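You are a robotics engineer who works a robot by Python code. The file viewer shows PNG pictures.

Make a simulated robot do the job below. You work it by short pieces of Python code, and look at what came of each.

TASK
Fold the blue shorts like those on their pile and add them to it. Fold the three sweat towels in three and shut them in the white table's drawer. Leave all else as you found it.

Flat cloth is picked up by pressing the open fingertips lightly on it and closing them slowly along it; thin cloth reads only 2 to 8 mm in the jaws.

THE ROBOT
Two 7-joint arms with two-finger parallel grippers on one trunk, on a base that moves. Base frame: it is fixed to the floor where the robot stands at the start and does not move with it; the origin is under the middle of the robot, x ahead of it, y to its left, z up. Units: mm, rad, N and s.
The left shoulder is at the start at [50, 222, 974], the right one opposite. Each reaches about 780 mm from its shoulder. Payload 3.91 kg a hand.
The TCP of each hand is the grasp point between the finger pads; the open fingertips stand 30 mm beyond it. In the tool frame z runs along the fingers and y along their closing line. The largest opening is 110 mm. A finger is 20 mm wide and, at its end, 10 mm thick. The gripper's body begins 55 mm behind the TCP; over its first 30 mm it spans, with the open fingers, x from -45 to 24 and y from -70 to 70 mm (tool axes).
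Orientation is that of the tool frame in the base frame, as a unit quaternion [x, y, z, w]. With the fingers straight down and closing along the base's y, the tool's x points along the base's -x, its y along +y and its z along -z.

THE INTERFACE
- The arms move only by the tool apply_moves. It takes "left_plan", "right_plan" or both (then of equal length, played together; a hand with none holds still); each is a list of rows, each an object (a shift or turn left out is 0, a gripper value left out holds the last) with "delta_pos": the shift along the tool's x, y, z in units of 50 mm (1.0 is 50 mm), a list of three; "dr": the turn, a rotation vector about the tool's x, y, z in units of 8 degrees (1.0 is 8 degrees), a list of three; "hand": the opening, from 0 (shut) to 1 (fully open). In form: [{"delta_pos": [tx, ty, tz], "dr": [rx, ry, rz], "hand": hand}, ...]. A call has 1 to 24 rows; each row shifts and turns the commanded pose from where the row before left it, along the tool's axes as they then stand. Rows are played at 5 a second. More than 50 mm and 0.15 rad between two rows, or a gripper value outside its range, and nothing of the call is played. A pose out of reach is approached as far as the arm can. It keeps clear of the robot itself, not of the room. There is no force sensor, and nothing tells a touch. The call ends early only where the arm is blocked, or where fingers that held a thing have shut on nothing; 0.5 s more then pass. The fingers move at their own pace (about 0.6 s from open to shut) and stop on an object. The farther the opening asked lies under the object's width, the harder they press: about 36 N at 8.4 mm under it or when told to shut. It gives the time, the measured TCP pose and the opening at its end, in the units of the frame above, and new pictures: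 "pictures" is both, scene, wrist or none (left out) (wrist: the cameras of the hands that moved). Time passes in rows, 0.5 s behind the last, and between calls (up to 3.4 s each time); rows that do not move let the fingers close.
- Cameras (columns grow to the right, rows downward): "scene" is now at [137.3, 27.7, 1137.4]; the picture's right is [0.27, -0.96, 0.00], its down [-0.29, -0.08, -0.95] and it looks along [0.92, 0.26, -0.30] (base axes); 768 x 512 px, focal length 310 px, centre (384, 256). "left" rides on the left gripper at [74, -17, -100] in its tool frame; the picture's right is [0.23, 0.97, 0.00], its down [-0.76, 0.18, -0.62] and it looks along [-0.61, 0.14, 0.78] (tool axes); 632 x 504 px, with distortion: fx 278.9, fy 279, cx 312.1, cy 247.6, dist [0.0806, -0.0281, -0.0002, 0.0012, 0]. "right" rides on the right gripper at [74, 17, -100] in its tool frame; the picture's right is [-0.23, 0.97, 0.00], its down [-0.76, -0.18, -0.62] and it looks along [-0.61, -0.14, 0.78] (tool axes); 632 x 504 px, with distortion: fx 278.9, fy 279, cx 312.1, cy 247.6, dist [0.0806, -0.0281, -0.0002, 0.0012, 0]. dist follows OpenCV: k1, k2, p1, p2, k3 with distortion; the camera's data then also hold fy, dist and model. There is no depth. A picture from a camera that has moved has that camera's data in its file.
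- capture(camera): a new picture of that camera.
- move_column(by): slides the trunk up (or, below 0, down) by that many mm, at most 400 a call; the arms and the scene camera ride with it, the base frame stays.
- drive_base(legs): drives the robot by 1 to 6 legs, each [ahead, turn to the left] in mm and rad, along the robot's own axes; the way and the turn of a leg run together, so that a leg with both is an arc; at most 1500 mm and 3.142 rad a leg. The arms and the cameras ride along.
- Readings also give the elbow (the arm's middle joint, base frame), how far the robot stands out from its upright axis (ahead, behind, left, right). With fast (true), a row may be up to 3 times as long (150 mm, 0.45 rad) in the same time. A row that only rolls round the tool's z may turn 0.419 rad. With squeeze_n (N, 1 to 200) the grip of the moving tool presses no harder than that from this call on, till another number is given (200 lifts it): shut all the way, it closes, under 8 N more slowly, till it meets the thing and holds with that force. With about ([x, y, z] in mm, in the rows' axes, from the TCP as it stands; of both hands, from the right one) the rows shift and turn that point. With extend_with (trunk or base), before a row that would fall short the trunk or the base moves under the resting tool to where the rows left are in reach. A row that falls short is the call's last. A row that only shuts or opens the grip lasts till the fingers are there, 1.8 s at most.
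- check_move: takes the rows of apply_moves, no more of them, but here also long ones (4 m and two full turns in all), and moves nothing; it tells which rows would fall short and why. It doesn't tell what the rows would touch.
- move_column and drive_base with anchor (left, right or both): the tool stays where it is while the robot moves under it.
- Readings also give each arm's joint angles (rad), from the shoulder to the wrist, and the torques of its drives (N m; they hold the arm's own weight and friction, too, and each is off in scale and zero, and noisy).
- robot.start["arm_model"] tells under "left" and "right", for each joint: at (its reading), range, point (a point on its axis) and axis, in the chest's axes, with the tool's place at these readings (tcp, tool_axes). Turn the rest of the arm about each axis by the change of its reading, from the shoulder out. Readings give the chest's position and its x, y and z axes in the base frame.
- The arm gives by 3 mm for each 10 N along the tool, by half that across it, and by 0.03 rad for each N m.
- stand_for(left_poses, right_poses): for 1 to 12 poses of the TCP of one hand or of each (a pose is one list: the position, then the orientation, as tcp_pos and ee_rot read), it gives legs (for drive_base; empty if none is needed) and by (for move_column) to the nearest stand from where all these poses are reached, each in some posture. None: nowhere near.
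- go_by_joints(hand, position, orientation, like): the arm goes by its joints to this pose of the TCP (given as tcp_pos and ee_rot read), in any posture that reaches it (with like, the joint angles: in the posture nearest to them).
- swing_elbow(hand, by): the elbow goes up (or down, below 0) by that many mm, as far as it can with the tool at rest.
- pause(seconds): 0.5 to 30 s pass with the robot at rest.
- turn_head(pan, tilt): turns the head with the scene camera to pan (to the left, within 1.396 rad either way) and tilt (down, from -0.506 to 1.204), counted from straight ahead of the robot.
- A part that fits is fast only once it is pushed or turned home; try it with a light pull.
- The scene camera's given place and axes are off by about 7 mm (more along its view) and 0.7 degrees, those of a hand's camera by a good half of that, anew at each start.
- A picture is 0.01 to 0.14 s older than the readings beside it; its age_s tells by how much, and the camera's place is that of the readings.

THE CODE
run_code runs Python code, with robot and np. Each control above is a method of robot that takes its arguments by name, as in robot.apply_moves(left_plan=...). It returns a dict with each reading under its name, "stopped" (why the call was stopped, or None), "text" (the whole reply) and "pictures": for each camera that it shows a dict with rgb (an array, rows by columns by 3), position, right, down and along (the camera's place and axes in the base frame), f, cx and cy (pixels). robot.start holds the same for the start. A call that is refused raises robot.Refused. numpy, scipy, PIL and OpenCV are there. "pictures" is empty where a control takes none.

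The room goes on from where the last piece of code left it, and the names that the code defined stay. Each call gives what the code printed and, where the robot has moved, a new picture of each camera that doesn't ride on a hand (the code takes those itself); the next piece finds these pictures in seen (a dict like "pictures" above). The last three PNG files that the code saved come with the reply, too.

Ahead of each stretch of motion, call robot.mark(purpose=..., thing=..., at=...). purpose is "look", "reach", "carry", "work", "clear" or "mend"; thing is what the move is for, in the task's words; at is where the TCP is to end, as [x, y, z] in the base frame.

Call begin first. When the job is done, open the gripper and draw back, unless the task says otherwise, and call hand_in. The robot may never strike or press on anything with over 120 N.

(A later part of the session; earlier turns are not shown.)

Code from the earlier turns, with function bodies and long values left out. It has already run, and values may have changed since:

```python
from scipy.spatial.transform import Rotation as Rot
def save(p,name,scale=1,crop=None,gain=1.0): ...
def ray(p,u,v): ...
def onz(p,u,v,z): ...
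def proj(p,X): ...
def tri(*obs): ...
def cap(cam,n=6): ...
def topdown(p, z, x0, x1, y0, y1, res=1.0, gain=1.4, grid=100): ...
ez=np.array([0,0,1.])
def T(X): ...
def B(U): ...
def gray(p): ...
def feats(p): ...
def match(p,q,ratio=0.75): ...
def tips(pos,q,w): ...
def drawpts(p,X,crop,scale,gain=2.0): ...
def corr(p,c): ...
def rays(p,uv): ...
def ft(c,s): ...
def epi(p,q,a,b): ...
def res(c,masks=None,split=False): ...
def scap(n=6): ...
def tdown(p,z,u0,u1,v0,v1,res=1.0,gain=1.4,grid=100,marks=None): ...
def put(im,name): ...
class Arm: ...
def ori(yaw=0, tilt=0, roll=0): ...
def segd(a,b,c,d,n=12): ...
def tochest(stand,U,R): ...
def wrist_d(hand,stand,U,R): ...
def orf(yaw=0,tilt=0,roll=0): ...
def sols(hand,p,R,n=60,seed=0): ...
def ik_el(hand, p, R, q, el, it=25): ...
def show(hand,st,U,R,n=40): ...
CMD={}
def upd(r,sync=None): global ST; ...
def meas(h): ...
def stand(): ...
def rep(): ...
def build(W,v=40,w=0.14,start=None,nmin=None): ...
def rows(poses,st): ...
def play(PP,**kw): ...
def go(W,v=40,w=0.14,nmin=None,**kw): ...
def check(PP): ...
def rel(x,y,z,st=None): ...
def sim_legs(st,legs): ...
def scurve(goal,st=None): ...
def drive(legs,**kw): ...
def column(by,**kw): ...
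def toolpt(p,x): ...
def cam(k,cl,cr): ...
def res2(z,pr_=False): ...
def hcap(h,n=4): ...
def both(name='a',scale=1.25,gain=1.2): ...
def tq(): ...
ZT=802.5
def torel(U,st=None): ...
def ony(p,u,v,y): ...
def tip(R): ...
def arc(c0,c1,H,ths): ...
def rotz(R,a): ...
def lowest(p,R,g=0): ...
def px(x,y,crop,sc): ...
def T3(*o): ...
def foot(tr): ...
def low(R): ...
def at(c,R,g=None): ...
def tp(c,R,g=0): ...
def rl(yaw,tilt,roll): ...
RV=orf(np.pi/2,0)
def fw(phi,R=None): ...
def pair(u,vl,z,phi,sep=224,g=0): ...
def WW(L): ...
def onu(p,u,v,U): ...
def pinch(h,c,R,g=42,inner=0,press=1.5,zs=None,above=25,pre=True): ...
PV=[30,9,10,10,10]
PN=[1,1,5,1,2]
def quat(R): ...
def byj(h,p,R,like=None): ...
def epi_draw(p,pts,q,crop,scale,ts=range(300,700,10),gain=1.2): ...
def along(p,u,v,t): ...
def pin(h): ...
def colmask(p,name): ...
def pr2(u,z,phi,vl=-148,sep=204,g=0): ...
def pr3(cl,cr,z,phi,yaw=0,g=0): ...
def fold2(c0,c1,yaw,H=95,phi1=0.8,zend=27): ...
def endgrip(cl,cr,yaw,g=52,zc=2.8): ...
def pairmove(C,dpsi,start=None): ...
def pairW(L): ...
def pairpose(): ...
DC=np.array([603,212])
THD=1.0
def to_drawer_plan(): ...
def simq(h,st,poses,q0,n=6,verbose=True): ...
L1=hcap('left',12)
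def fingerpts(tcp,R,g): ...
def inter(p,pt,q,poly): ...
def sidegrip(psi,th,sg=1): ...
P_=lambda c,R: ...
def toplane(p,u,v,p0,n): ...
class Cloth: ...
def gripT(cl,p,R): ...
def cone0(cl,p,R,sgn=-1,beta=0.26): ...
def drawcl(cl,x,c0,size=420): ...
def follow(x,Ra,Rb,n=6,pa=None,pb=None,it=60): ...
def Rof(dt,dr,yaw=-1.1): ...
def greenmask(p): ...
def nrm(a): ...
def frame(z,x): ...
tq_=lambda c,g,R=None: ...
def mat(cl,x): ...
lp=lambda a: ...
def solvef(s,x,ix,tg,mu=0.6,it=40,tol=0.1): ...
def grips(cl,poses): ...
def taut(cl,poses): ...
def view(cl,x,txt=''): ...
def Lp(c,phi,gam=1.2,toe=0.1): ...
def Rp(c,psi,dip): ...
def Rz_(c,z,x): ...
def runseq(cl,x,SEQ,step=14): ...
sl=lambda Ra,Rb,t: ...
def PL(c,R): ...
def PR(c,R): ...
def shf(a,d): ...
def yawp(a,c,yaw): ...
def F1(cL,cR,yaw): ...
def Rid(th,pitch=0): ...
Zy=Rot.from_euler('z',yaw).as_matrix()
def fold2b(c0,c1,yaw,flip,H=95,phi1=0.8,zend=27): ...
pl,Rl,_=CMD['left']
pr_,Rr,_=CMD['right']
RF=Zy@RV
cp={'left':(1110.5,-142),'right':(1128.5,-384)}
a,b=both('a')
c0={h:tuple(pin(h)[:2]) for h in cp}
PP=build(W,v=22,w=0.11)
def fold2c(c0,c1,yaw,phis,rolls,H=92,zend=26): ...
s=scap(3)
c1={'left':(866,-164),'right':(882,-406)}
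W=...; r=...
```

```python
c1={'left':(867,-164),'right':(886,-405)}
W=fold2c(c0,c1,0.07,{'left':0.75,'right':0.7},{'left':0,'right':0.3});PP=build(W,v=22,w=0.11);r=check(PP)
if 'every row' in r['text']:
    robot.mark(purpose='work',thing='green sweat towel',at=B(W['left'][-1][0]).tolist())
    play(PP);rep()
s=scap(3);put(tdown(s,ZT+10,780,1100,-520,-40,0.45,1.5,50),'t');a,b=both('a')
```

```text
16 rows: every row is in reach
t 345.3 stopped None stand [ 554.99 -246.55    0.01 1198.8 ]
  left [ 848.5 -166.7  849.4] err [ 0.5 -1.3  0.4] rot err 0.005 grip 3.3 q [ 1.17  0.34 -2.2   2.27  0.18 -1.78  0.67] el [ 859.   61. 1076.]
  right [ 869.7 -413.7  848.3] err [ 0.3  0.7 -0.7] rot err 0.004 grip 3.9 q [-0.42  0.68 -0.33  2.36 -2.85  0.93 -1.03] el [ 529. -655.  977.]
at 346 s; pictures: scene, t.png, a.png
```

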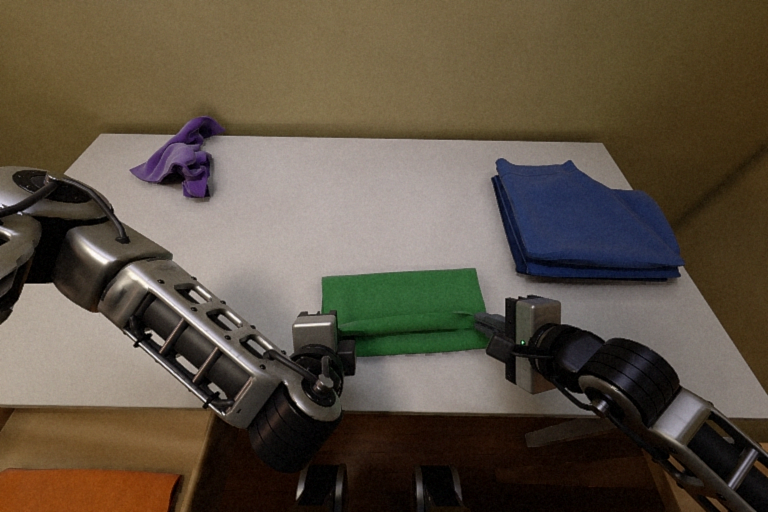

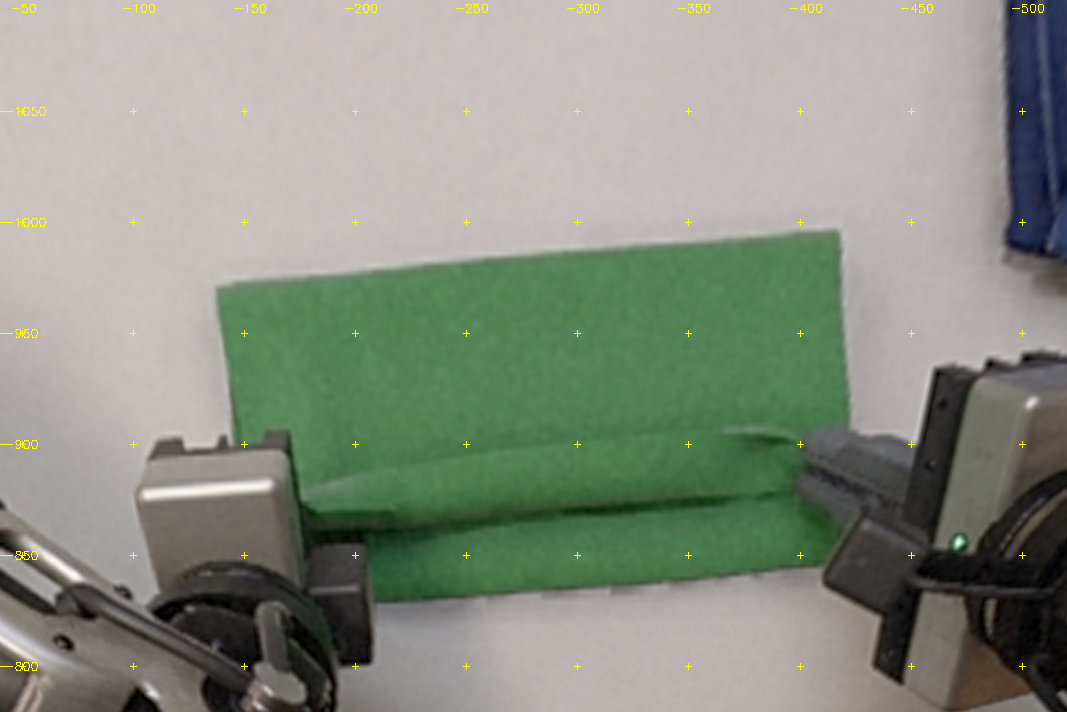

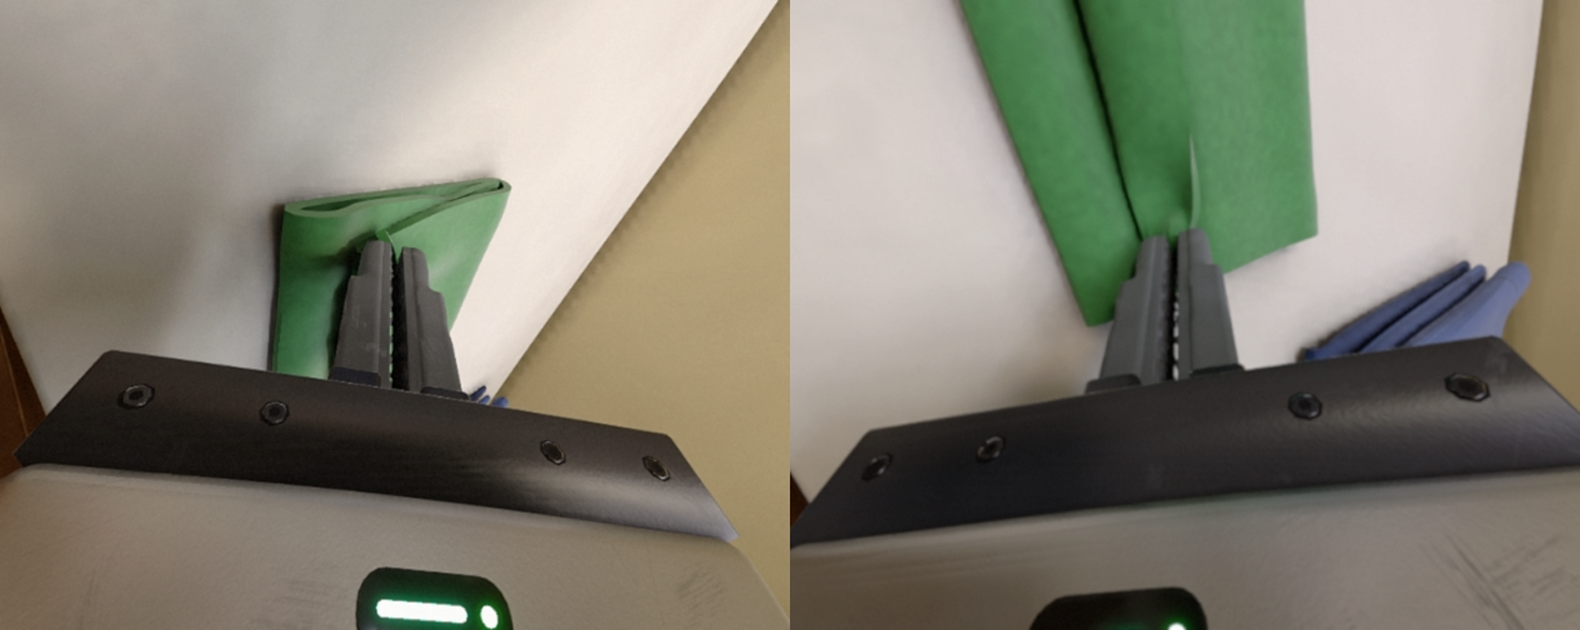

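```python
def endgrip2(cL,cR,yaw,g=54,zi=5.3,zo=-0.3):
    Z=Rot.from_euler('z',yaw).as_matrix();b=Z@[0,1,0];W={}
    for h,c,sg,R0 in(('left',cL,1,ori(0,0)),('right',cR,-1,orf(0,0))):
        Pi=np.array([c[0],c[1],ZT+zi])-sg*b*(g-5)
        def f(d,gg,up=0,ro=None):
            ro=np.arcsin((zi-zo)/(d+4)) if ro is None else ro
            R=Z@Rot.from_euler('x',-ro*sg).as_matrix()@R0;out=sg*b*np.cos(ro)-ez*np.sin(ro)
            return (Pi+out*d/2+ez*up-R@[0,0,30.],R,gg)
        W[h]=[f(g,g,30),f(g,g),f(36,36),f(20,20),f(15,0),f(15,0,0.7)]
    return W
EG=endgrip2((899,-144),(921,-422),0.08)
def relp(h,du,dz,k,g):
    c=pin(h)+Zy@[du,0,dz];R=sl(CMD[h][1],RF,k);return tp(c,R,g)
W={h:[relp(h,-3,1,0.03,16),relp(h,-30,4,0.3,22),relp(h,-38,30,0.6,28),(EG[h][0][0]+[-12,0,28],sl(RF,EG[h][0][1],0.55),44),EG[h][0]] for h in CMD}
PP=build(W,v=[8,12,14,20,20],w=0.13,nmin=[2,2,1,1,1]);r=check(PP)
if 'every row' in r['text']:
    robot.mark(purpose='clear',thing='green sweat towel',at=B(W['left'][-1][0]).tolist())
    play(PP);rep()
    s=scap(3);put(tdown(s,ZT+8,780,1100,-520,-40,0.45,1.5,50),'t');a,b=both('a')
```

```text
19 rows: every row is in reach
t 350.0 stopped None stand [ 554.99 -246.55    0.01 1198.5 ]
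  left [ 901.6 -163.5  864.7] err [ 1.  -0.4 -0.4] rot err 0.005 grip 52.5 q [ 1.07  0.62 -1.51  1.99  1.11 -1.42  1.44] el [ 824.  132. 1077.]
  right [ 920.6 -401.9  864.4] err [ 1.2  1.  -0.7] rot err 0.005 grip 54.0 q [ 0.49  0.62 -0.76  2.   -2.26  1.78  0.85] el [ 737. -632.  985.]
at 350 s; pictures: scene, t.png, a.png
```

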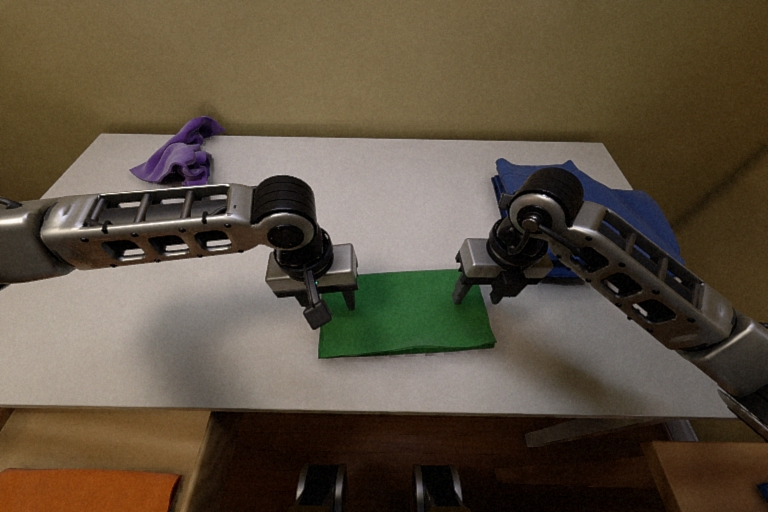

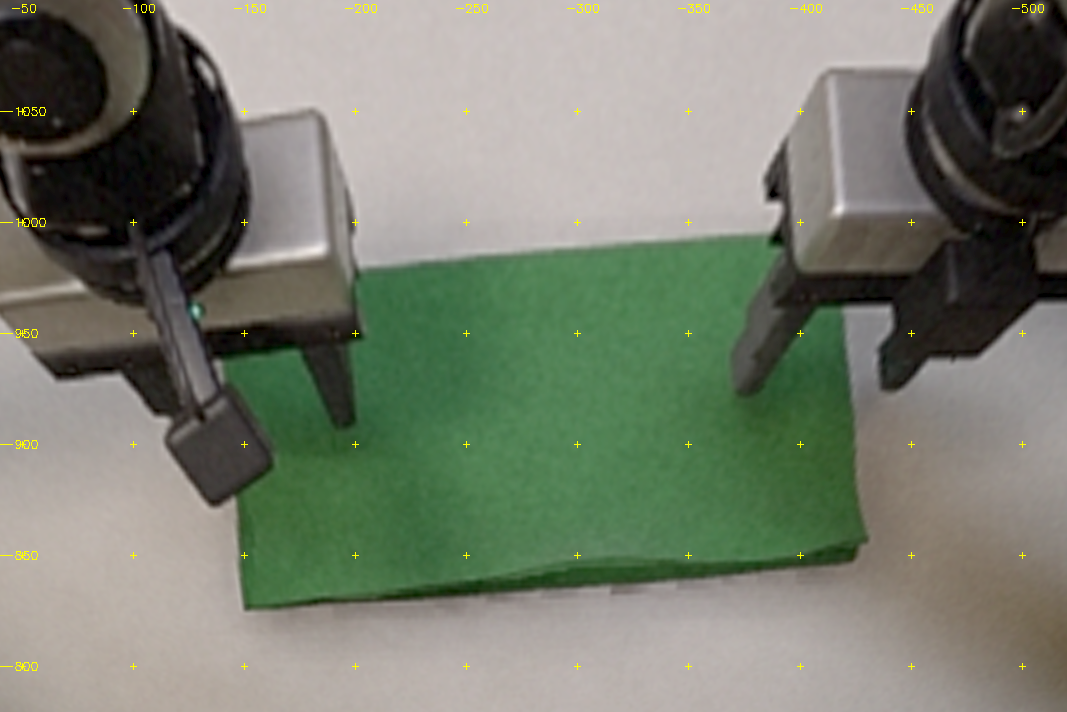

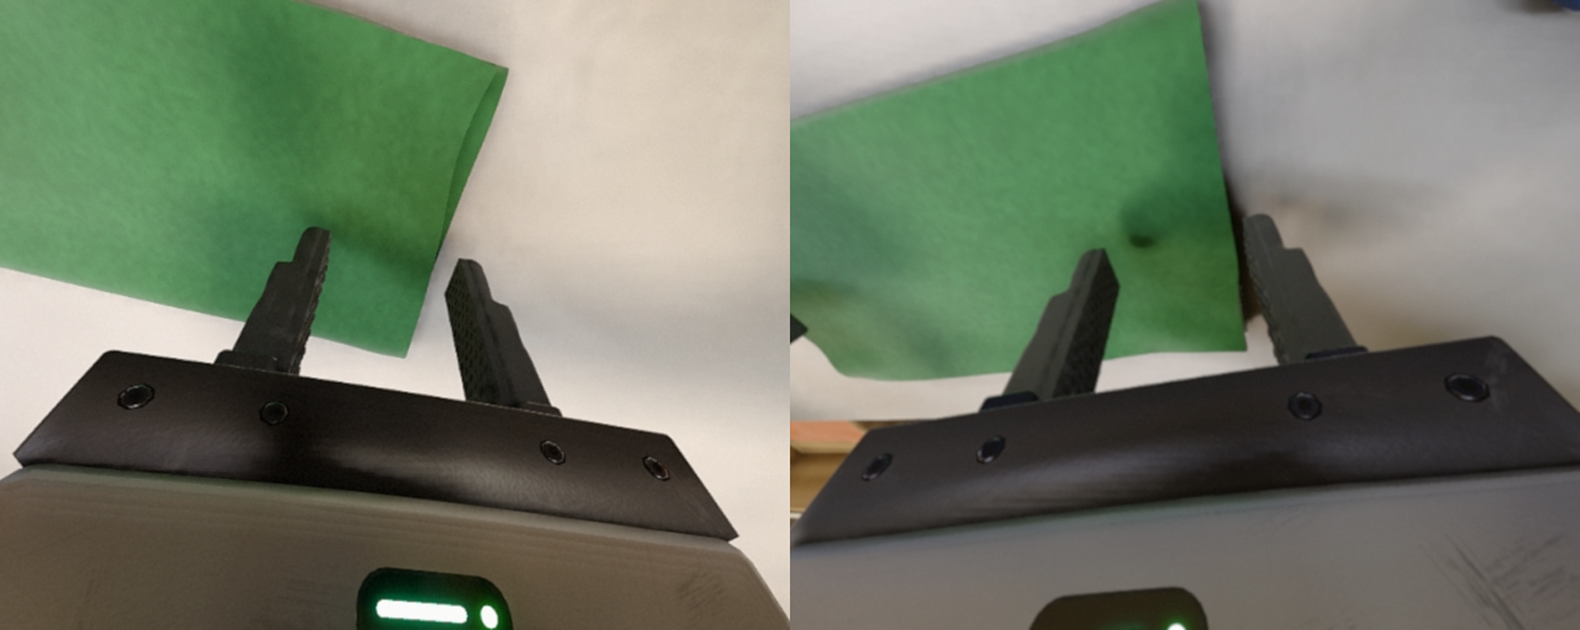

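```python
put(np.hstack([tdown(a,ZT+6,810,1010,-240,-80,0.3,1.2,20),tdown(b,ZT+6,810,1010,-480,-320,0.3,1.2,20)]),'m')
```

```text
at 350 s; pictures: m.png
```

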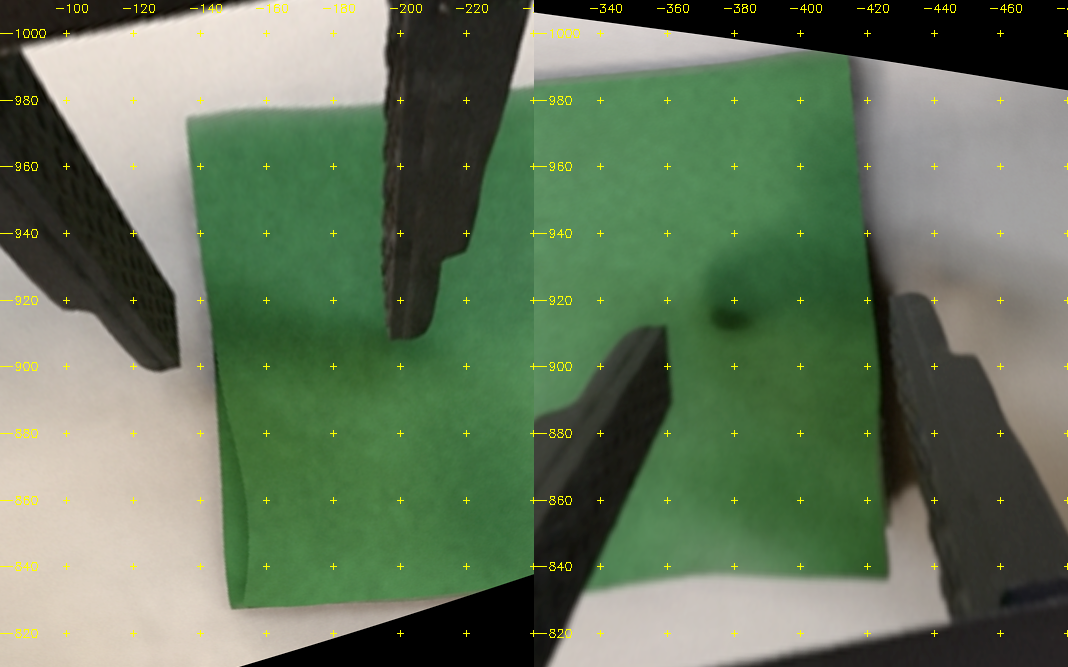

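```python
EG=endgrip2((901,-143.5),(920,-423),0.08)
W={h:EG[h][1:] for h in EG};PP=build(W,v=[11,8,8,8,8],w=0.1,nmin=[3,3,3,1,2]);r=check(PP)
if 'every row' in r['text']:
    robot.mark(purpose='reach',thing='green sweat towel',at=B(W['left'][-1][0]).tolist())
    play(PP);rep();a,b=both('a')
```

```text
12 rows: every row is in reach
t 352.7 stopped None stand [ 554.99 -246.55    0.01 1198.5 ]
  left [ 904.7 -177.4  837.1] err [ 1.  -1.   2.1] rot err 0.005 grip 13.2 q [ 0.95  0.68 -1.48  1.95  1.08 -1.18  1.33] el [ 800.  146. 1058.]
  right [ 918.8 -389.4  838.4] err [1.4 0.7 3.4] rot err 0.013 grip 12.9 q [ 0.38  0.65 -0.69  1.94 -2.17  1.55  0.73] el [ 712. -640.  978.]
at 353 s; pictures: scene, a.png
```

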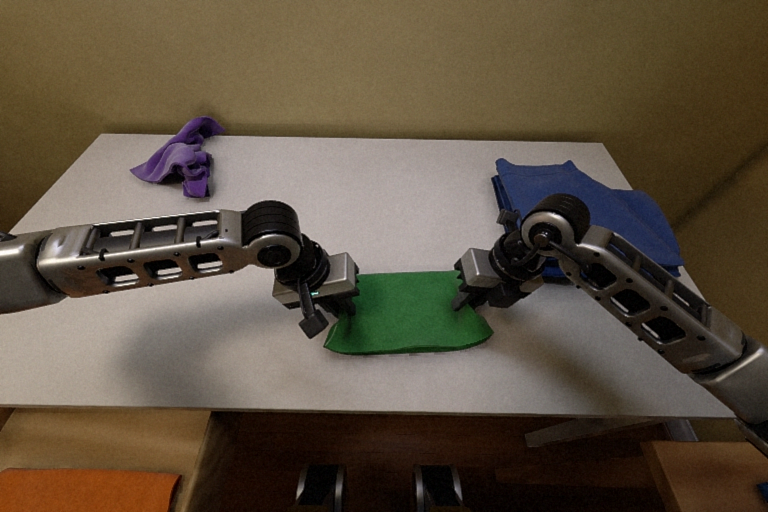

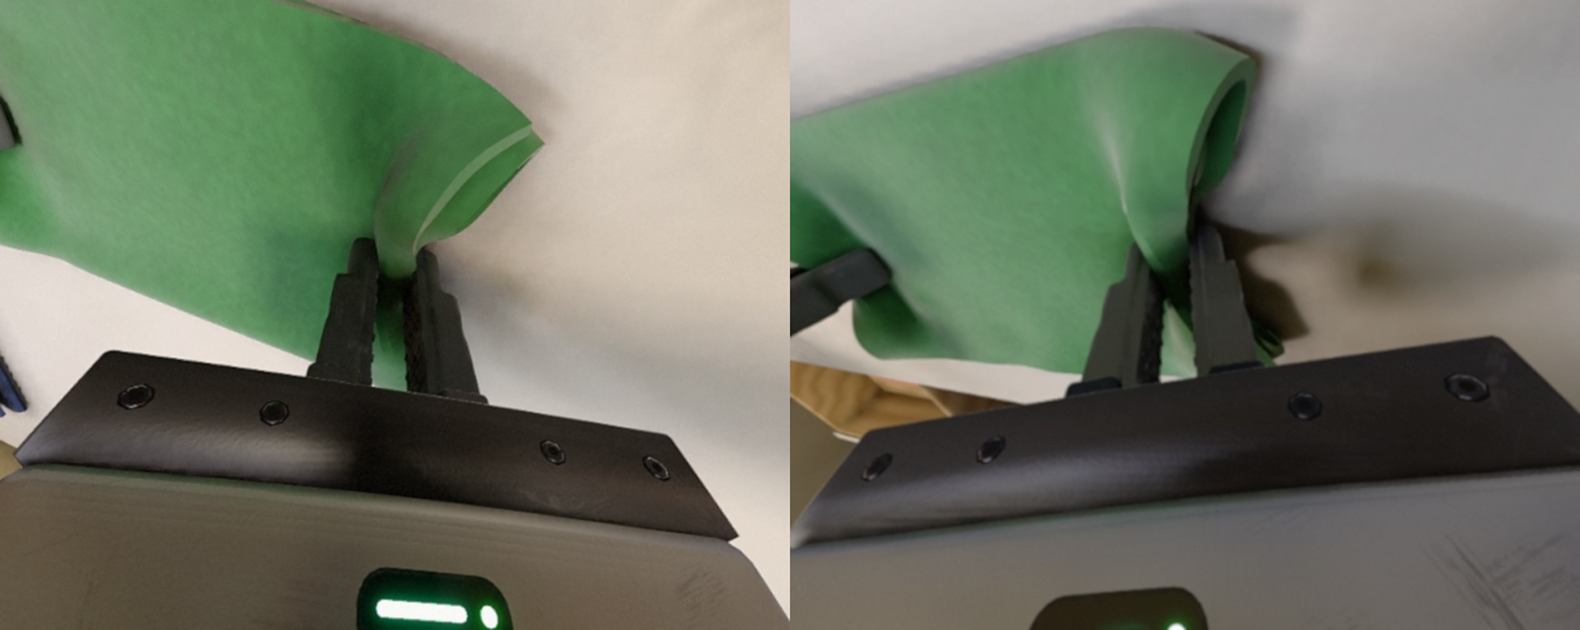

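```python
def carry_plan(z=950):
    C,psi=pairpose();st=stand();dth=st[2]-THD
    Ct=st[:2]+Rot.from_euler('z',dth).as_matrix()[:2,:2]@(DC-st[:2])
    tips={h:CMD[h][0]+30*CMD[h][1][:,2] for h in CMD};Cm=(tips['left']+tips['right'])/2;half=np.linalg.norm(tips['left']-tips['right'])/2
    W={h:[] for h in CMD}
    for c,yw,ro in(([*Cm[:2],Cm[2]+45],psi,0.26),([*(Cm[:2]*0.6+Ct*0.4),z-38],psi+(dth-psi)*0.4,0.18),([*Ct,z-30],dth,0.12)):
        Z=Rot.from_euler('z',yw).as_matrix()
        for h,sg,R0 in(('left',1,ori(0,0)),('right',-1,orf(0,0))):
            R=Z@Rot.from_euler('x',-ro*sg).as_matrix()@R0;W[h].append((np.array(c)+sg*half*Z[:,1]-30*R[:,2],R,0))
    return W
W=carry_plan();PP=build(W,v=[14,26,26],w=0.11);r=check(PP)
if 'every row' in r['text']:
    robot.mark(purpose='carry',thing='green sweat towel',at=B([603,317,725]).tolist())
    play(PP);rep();a,b=both('a')
```

```text
16 rows: every row is in reach
t 356.5 stopped None stand [ 554.99 -246.55    0.01 1197.5 ]
  left [1050.7   19.4  949. ] err [ 0.1  0.1 -0.8] rot err 0.006 grip 12.0 q [ 1.33  0.79 -1.39  1.38  1.52 -1.6  -0.42] el [ 818.  172. 1147.]
  right [880.2 -91.1 950.1] err [0.2 0.9 0.3] rot err 0.014 grip 10.8 q [ 1.12 -0.21 -1.38  1.53 -2.15  1.76  2.62] el [ 865. -386. 1077.]
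at 357 s; pictures: scene, a.png
```

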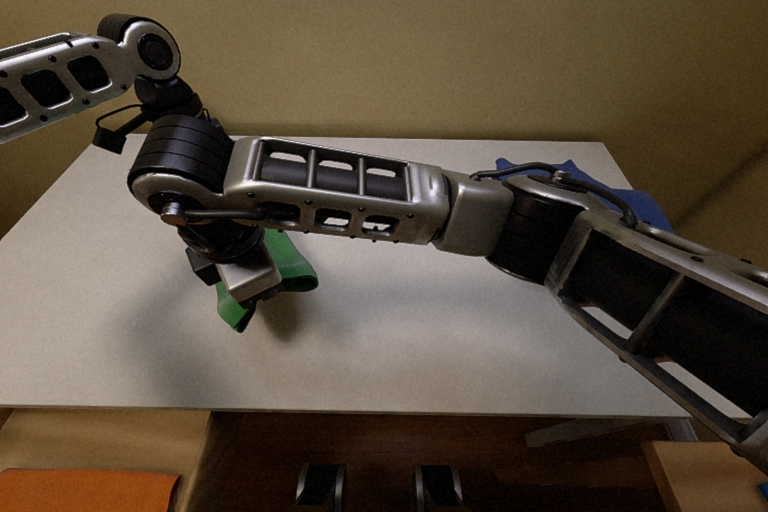

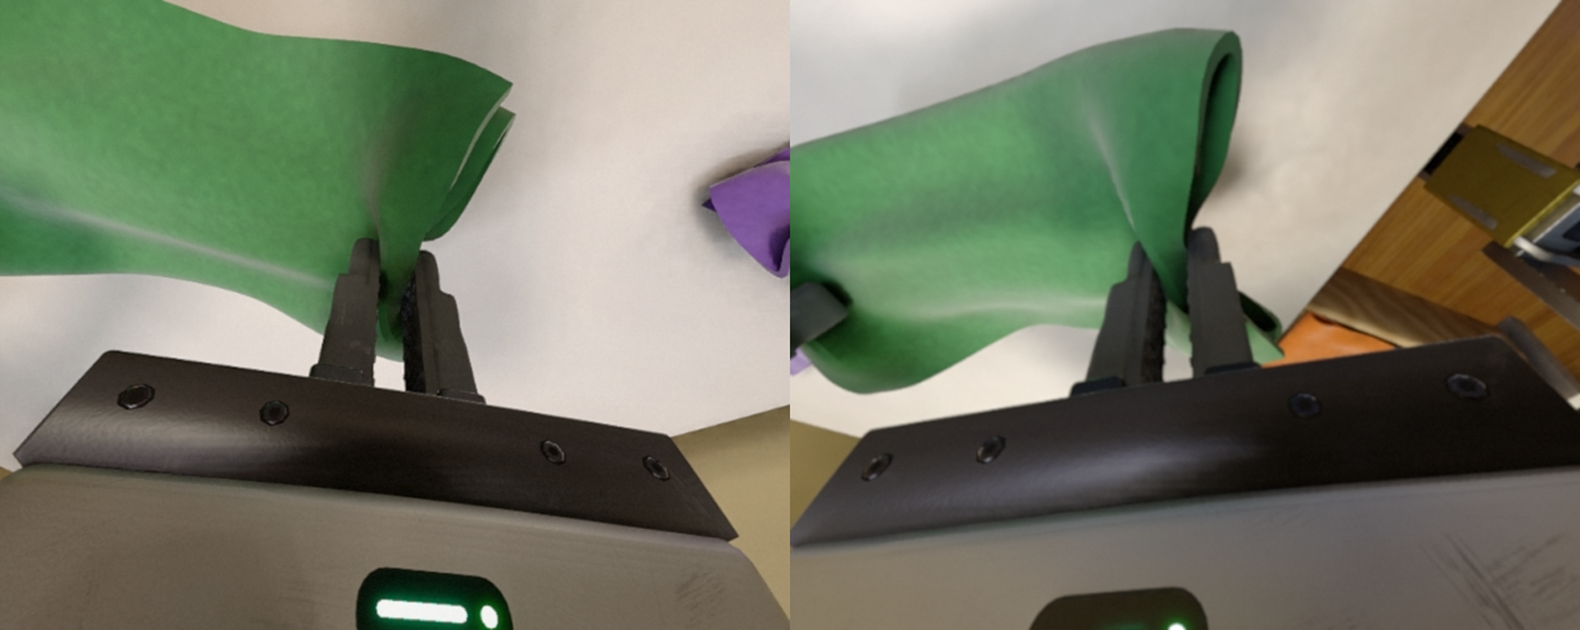

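```python
robot.mark(purpose='carry',thing='green sweat towel',at=B([603,317,725]).tolist())
drive([[0,float(THD-stand()[2])]])
C,psi=pairpose();print(C,psi)
PP=build(pairW([([602,212,810],-psi)]),v=24);r=check(PP)
if 'every row' in r['text'] and abs(psi)<0.1:
    play(PP);rep()
s=scap(2);save(s,'s',3,crop=(130,170,430,480),gain=1.5);a,b=both('a')
```

```text
t 359.5 stopped None stand [ 551.62 -246.11    0.99 1197.5 ]
  left [607.5 313.5 949. ] err [0. 0. 0.] rot err 0.000 grip 12.0 q [ 1.33  0.79 -1.39  1.39  1.51 -1.6  -0.42] el [ 351.  206. 1147.]
  right [604.  111.1 950. ] err [0. 0. 0.] rot err 0.000 grip 10.8 q [ 1.12 -0.21 -1.38  1.53 -2.15  1.76  2.62] el [ 840.  -66. 1076.]
[605.76 212.29 949.5 ] -0.01691106867843928
6 rows: every row is in reach
t 361.4 stopped None stand [ 551.62 -246.11    0.99 1197.6 ]
  left [601.9 312.6 809.2] err [-0.1 -0.6 -0.3] rot err 0.008 grip 11.7 q [ 1.09  0.69 -1.42  1.18  1.4  -1.33 -0.52] el [ 369.  191. 1087.]
  right [601.3 111.2 810.4] err [-0.7  0.4 -0.1] rot err 0.005 grip 10.8 q [ 0.93 -0.2  -1.59  1.31 -2.32  1.45  2.54] el [ 826.  -93. 1024.]
at 362 s; pictures: scene, s.png, a.png
```

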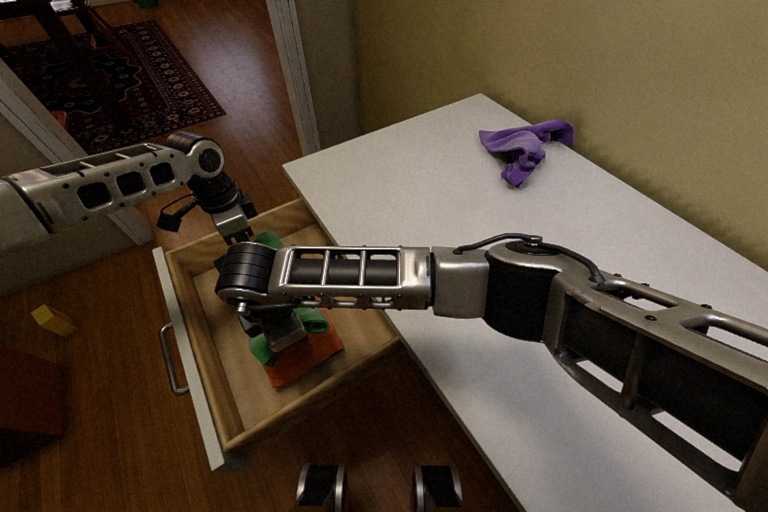

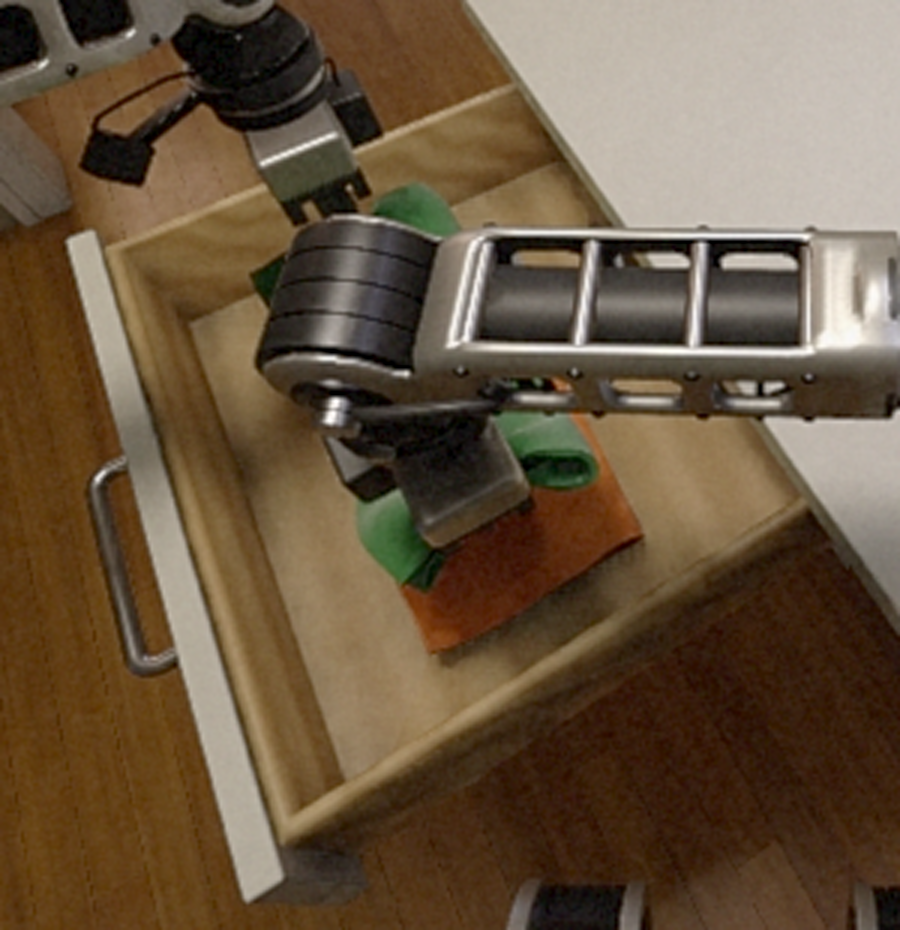

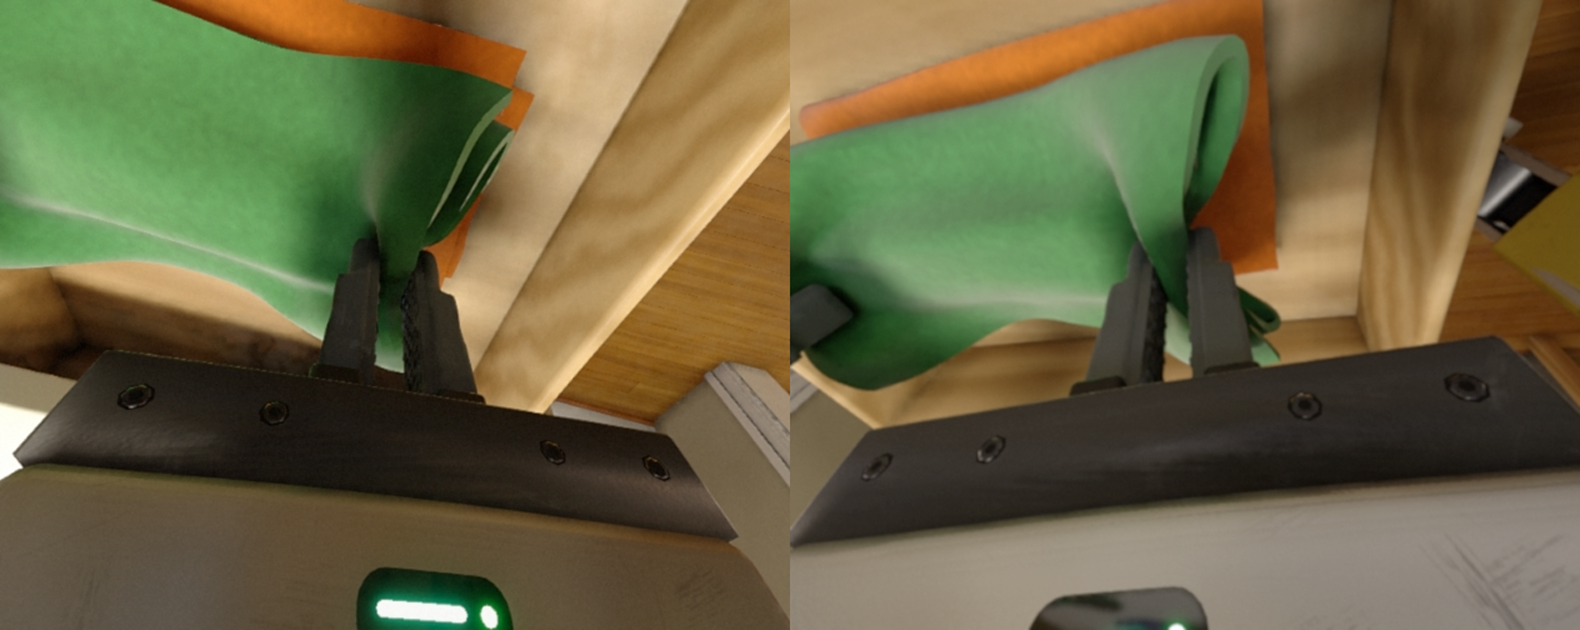

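```python
PP=build(pairW([([602,212,724],0)]),v=11);r=check(PP)
if 'every row' in r['text']: play(PP);rep()
s=scap(2);save(s,'s',3,crop=(130,170,430,480),gain=1.5);a,b=both('a')
```

```text
8 rows: every row is in reach
t 363.7 stopped None stand [ 551.62 -246.11    0.99 1198.6 ]
  left [601.9 312.1 724.3] err [-0.1 -1.1  0.8] rot err 0.008 grip 11.7 q [ 0.97  0.53 -1.45  0.86  1.39 -1.17 -0.67] el [ 406.  173. 1049.]
  right [601.3 111.2 725.6] err [-0.7  0.4  1.1] rot err 0.005 grip 10.8 q [ 0.8  -0.26 -1.67  1.03 -2.39  1.23  2.45] el [ 796. -108. 1000.]
at 364 s; pictures: scene, s.png, a.png
```

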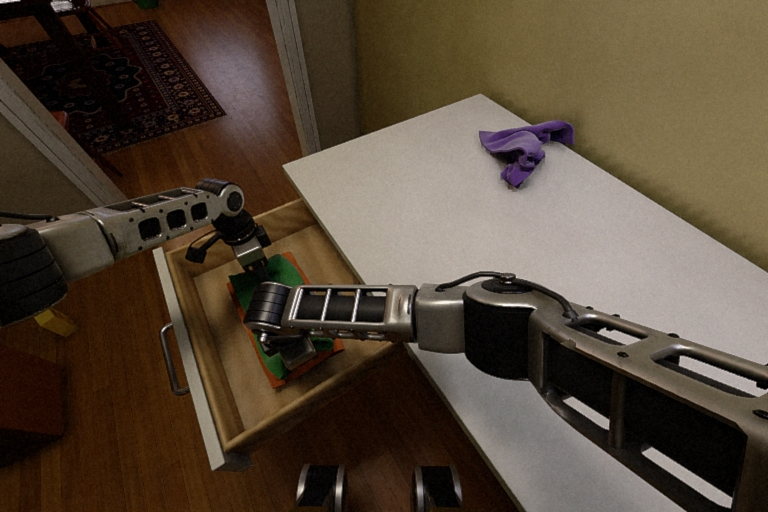

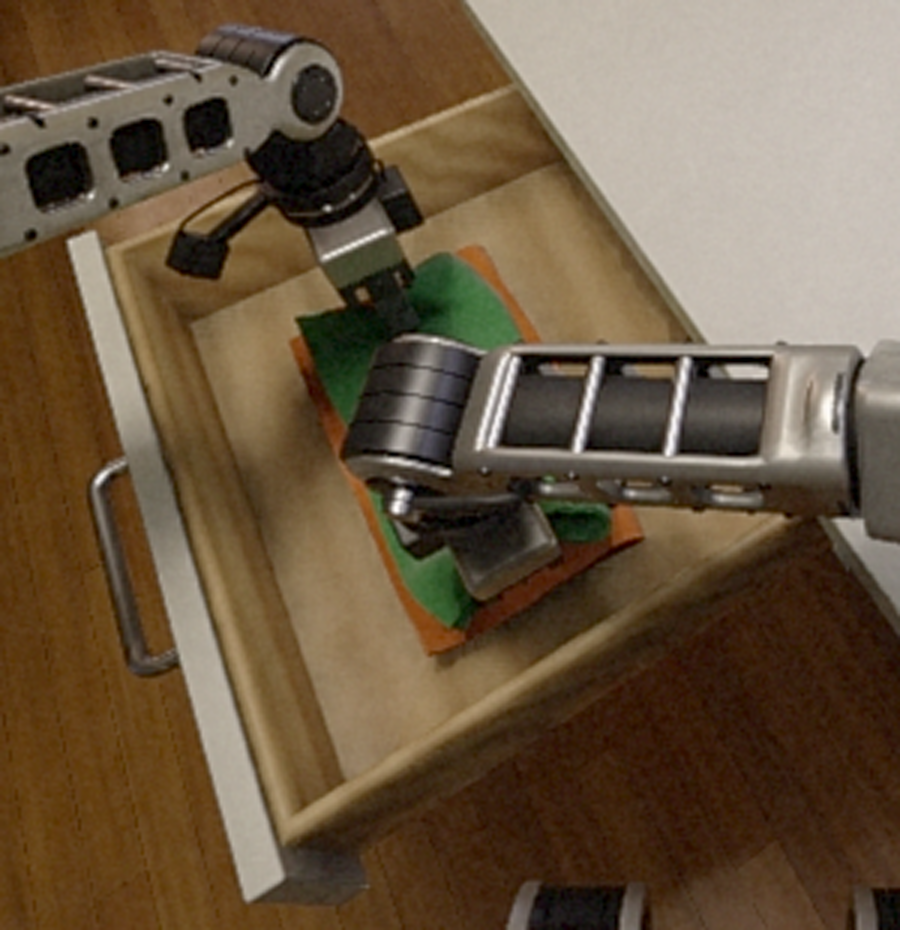

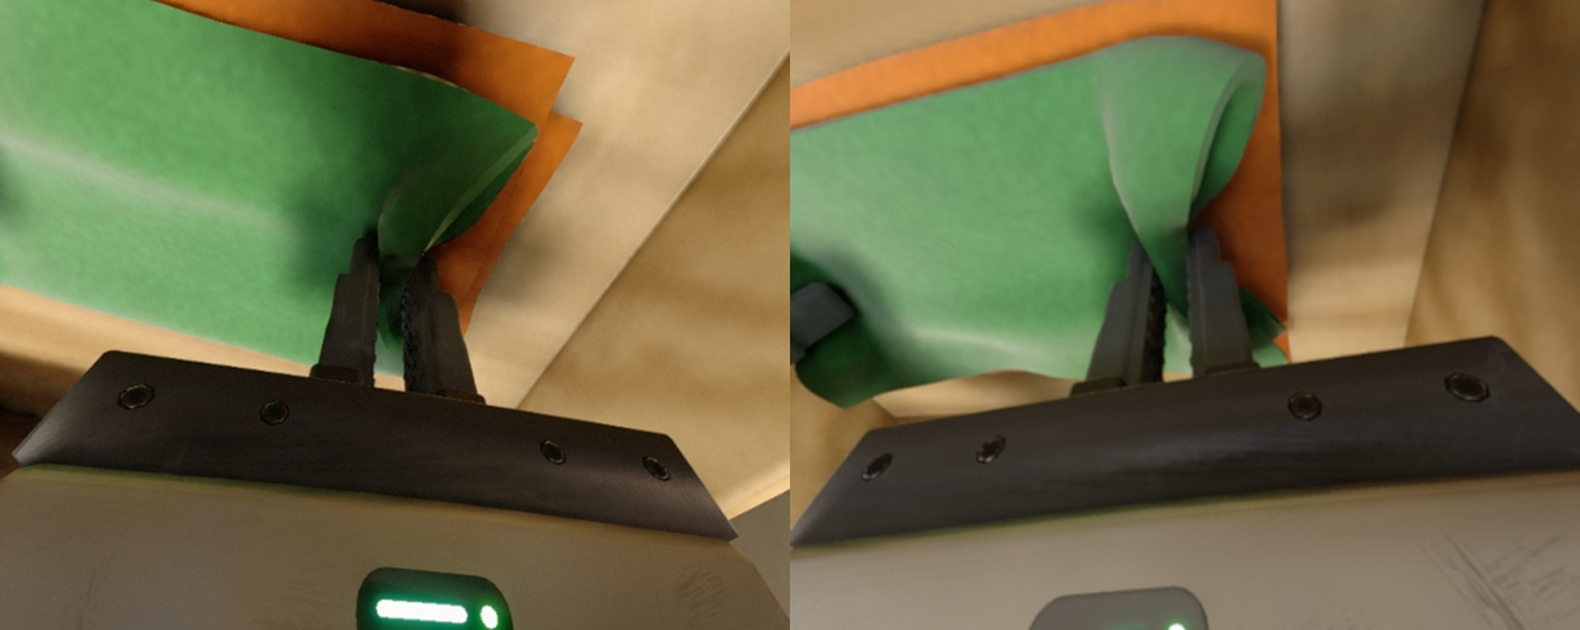

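```python
pl,Rl,_=CMD['left'];pr_,Rr,_=CMD['right']
W={'left':[(pl+[0,1,-2],Rl,12),(pl+[0,11,-2],Rl,36),(pl+[0,15,14],Rl,46),(pl+[0,17,70],Rl,46),(pl+[0,25,190],Rl,42)],
   'right':[(pr_+[0,-1,-2],Rr,12),(pr_+[0,-11,-2],Rr,36),(pr_+[0,-15,14],Rr,46),(pr_+[5,-15,70],Rr,46),(pr_+[45,-10,190],Rr,42)]}
PP=build(W,v=[8,8,12,30,40],nmin=[1,3,2,1,1]);r=check(PP)
robot.mark(purpose='clear',thing='green sweat towel',at=B(W['left'][-1][0]).tolist())
if 'every row' in r['text']: play(PP);rep()
s=scap(3);save(s,'s',3,crop=(130,170,430,480),gain=1.5);a,b=both('a');put(np.hstack([tdown(q,692,480,740,30,400,0.5,1.1,50) for q in(a,b)]),'t')
```

```text
12 rows: every row is in reach
t 366.6 stopped None stand [ 551.62 -246.11    0.99 1197.7 ]
  left [601.8 337.6 913.8] err [-0.2 -0.6  0.3] rot err 0.005 grip 42.9 q [ 1.27  0.74 -1.38  1.24  1.47 -1.54 -0.51] el [ 361.  204. 1132.]
  right [646.8 100.7 914.5] err [-0.2 -0.1  0. ] rot err 0.006 grip 43.2 q [ 1.07 -0.06 -1.42  1.62 -2.18  1.69  2.57] el [ 879.  -89. 1059.]
at 367 s; pictures: scene, s.png, a.png, t.png
```

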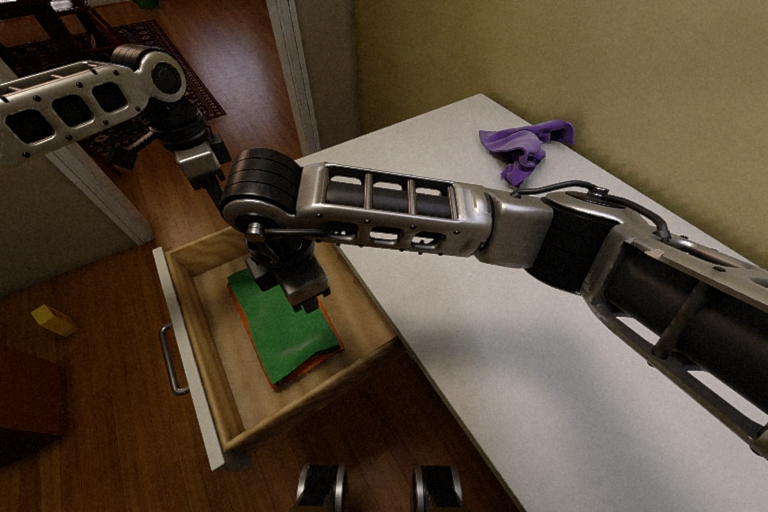

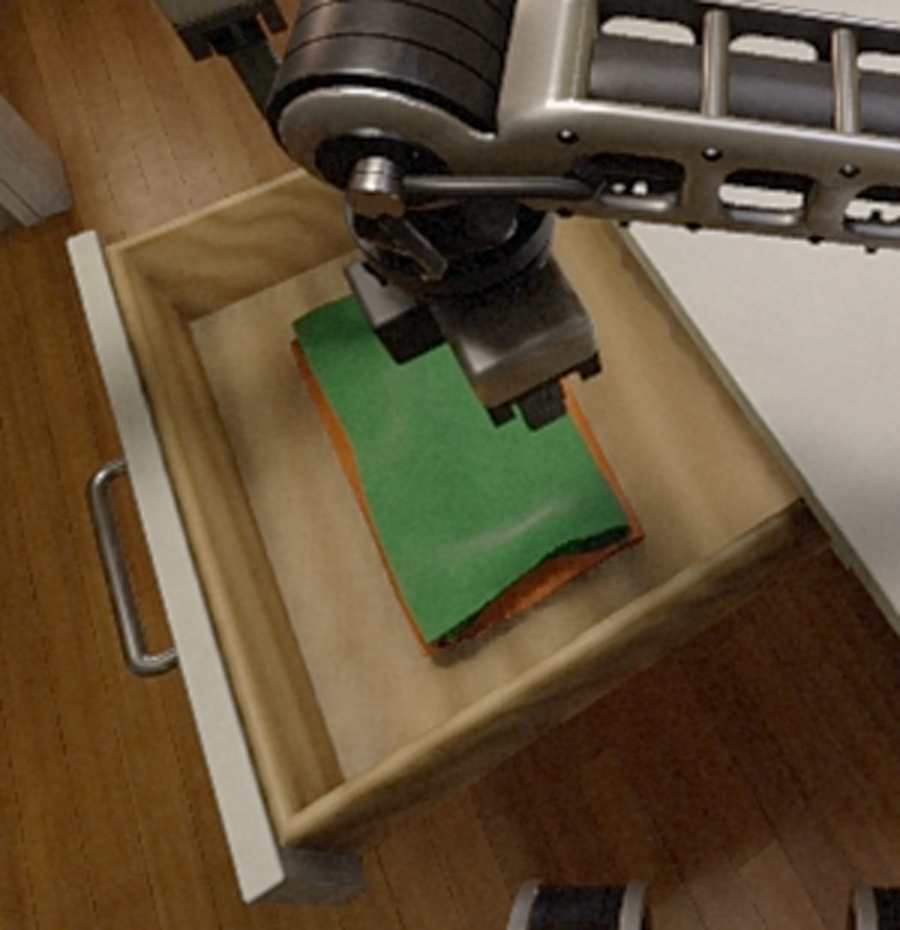

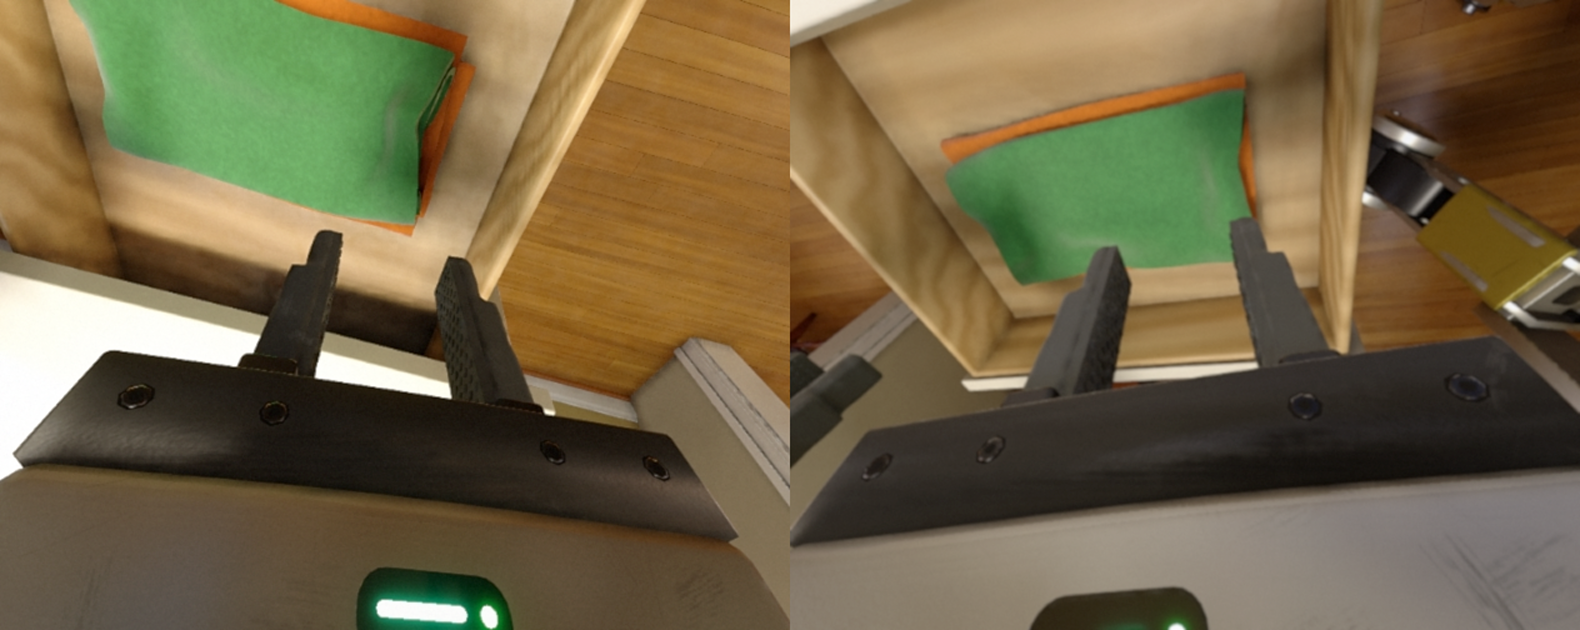

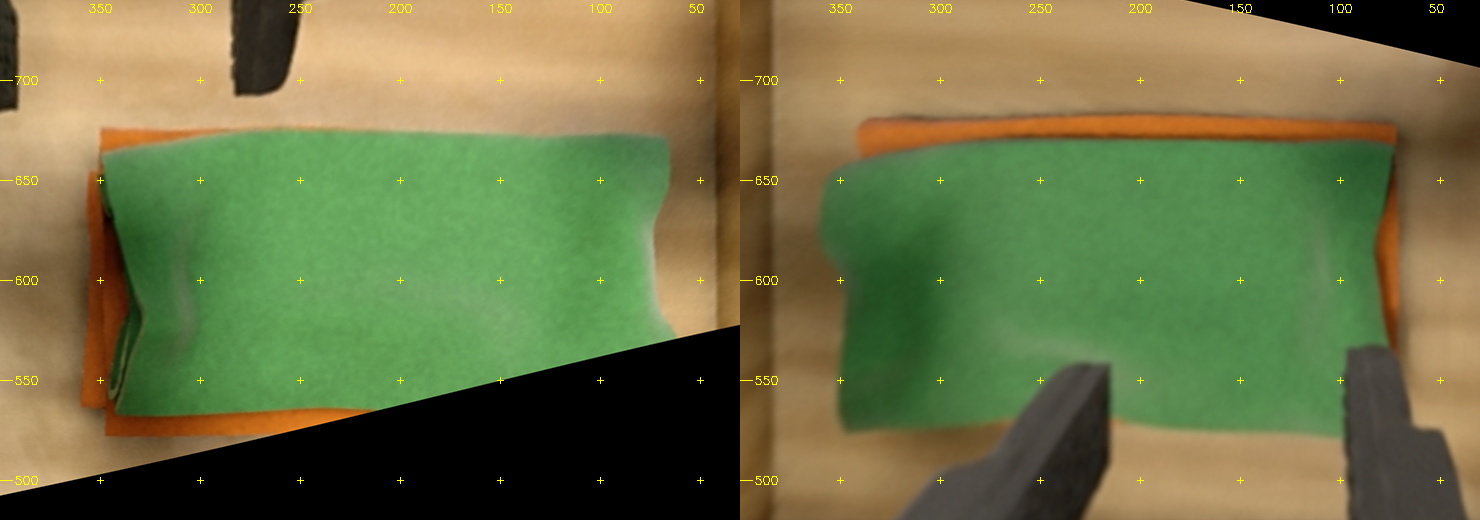

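```python
s=scap(12);SP=s;cP=(470,110,590,200);save(s,'s',11,crop=cP,gain=1.5)
save(L1,'a',5,crop=(500,120,632,440),gain=1.6)
print(stand())
```

```text
[ 551.62 -246.11    0.99 1197.7 ]
at 367 s; pictures: s.png, a.png
```

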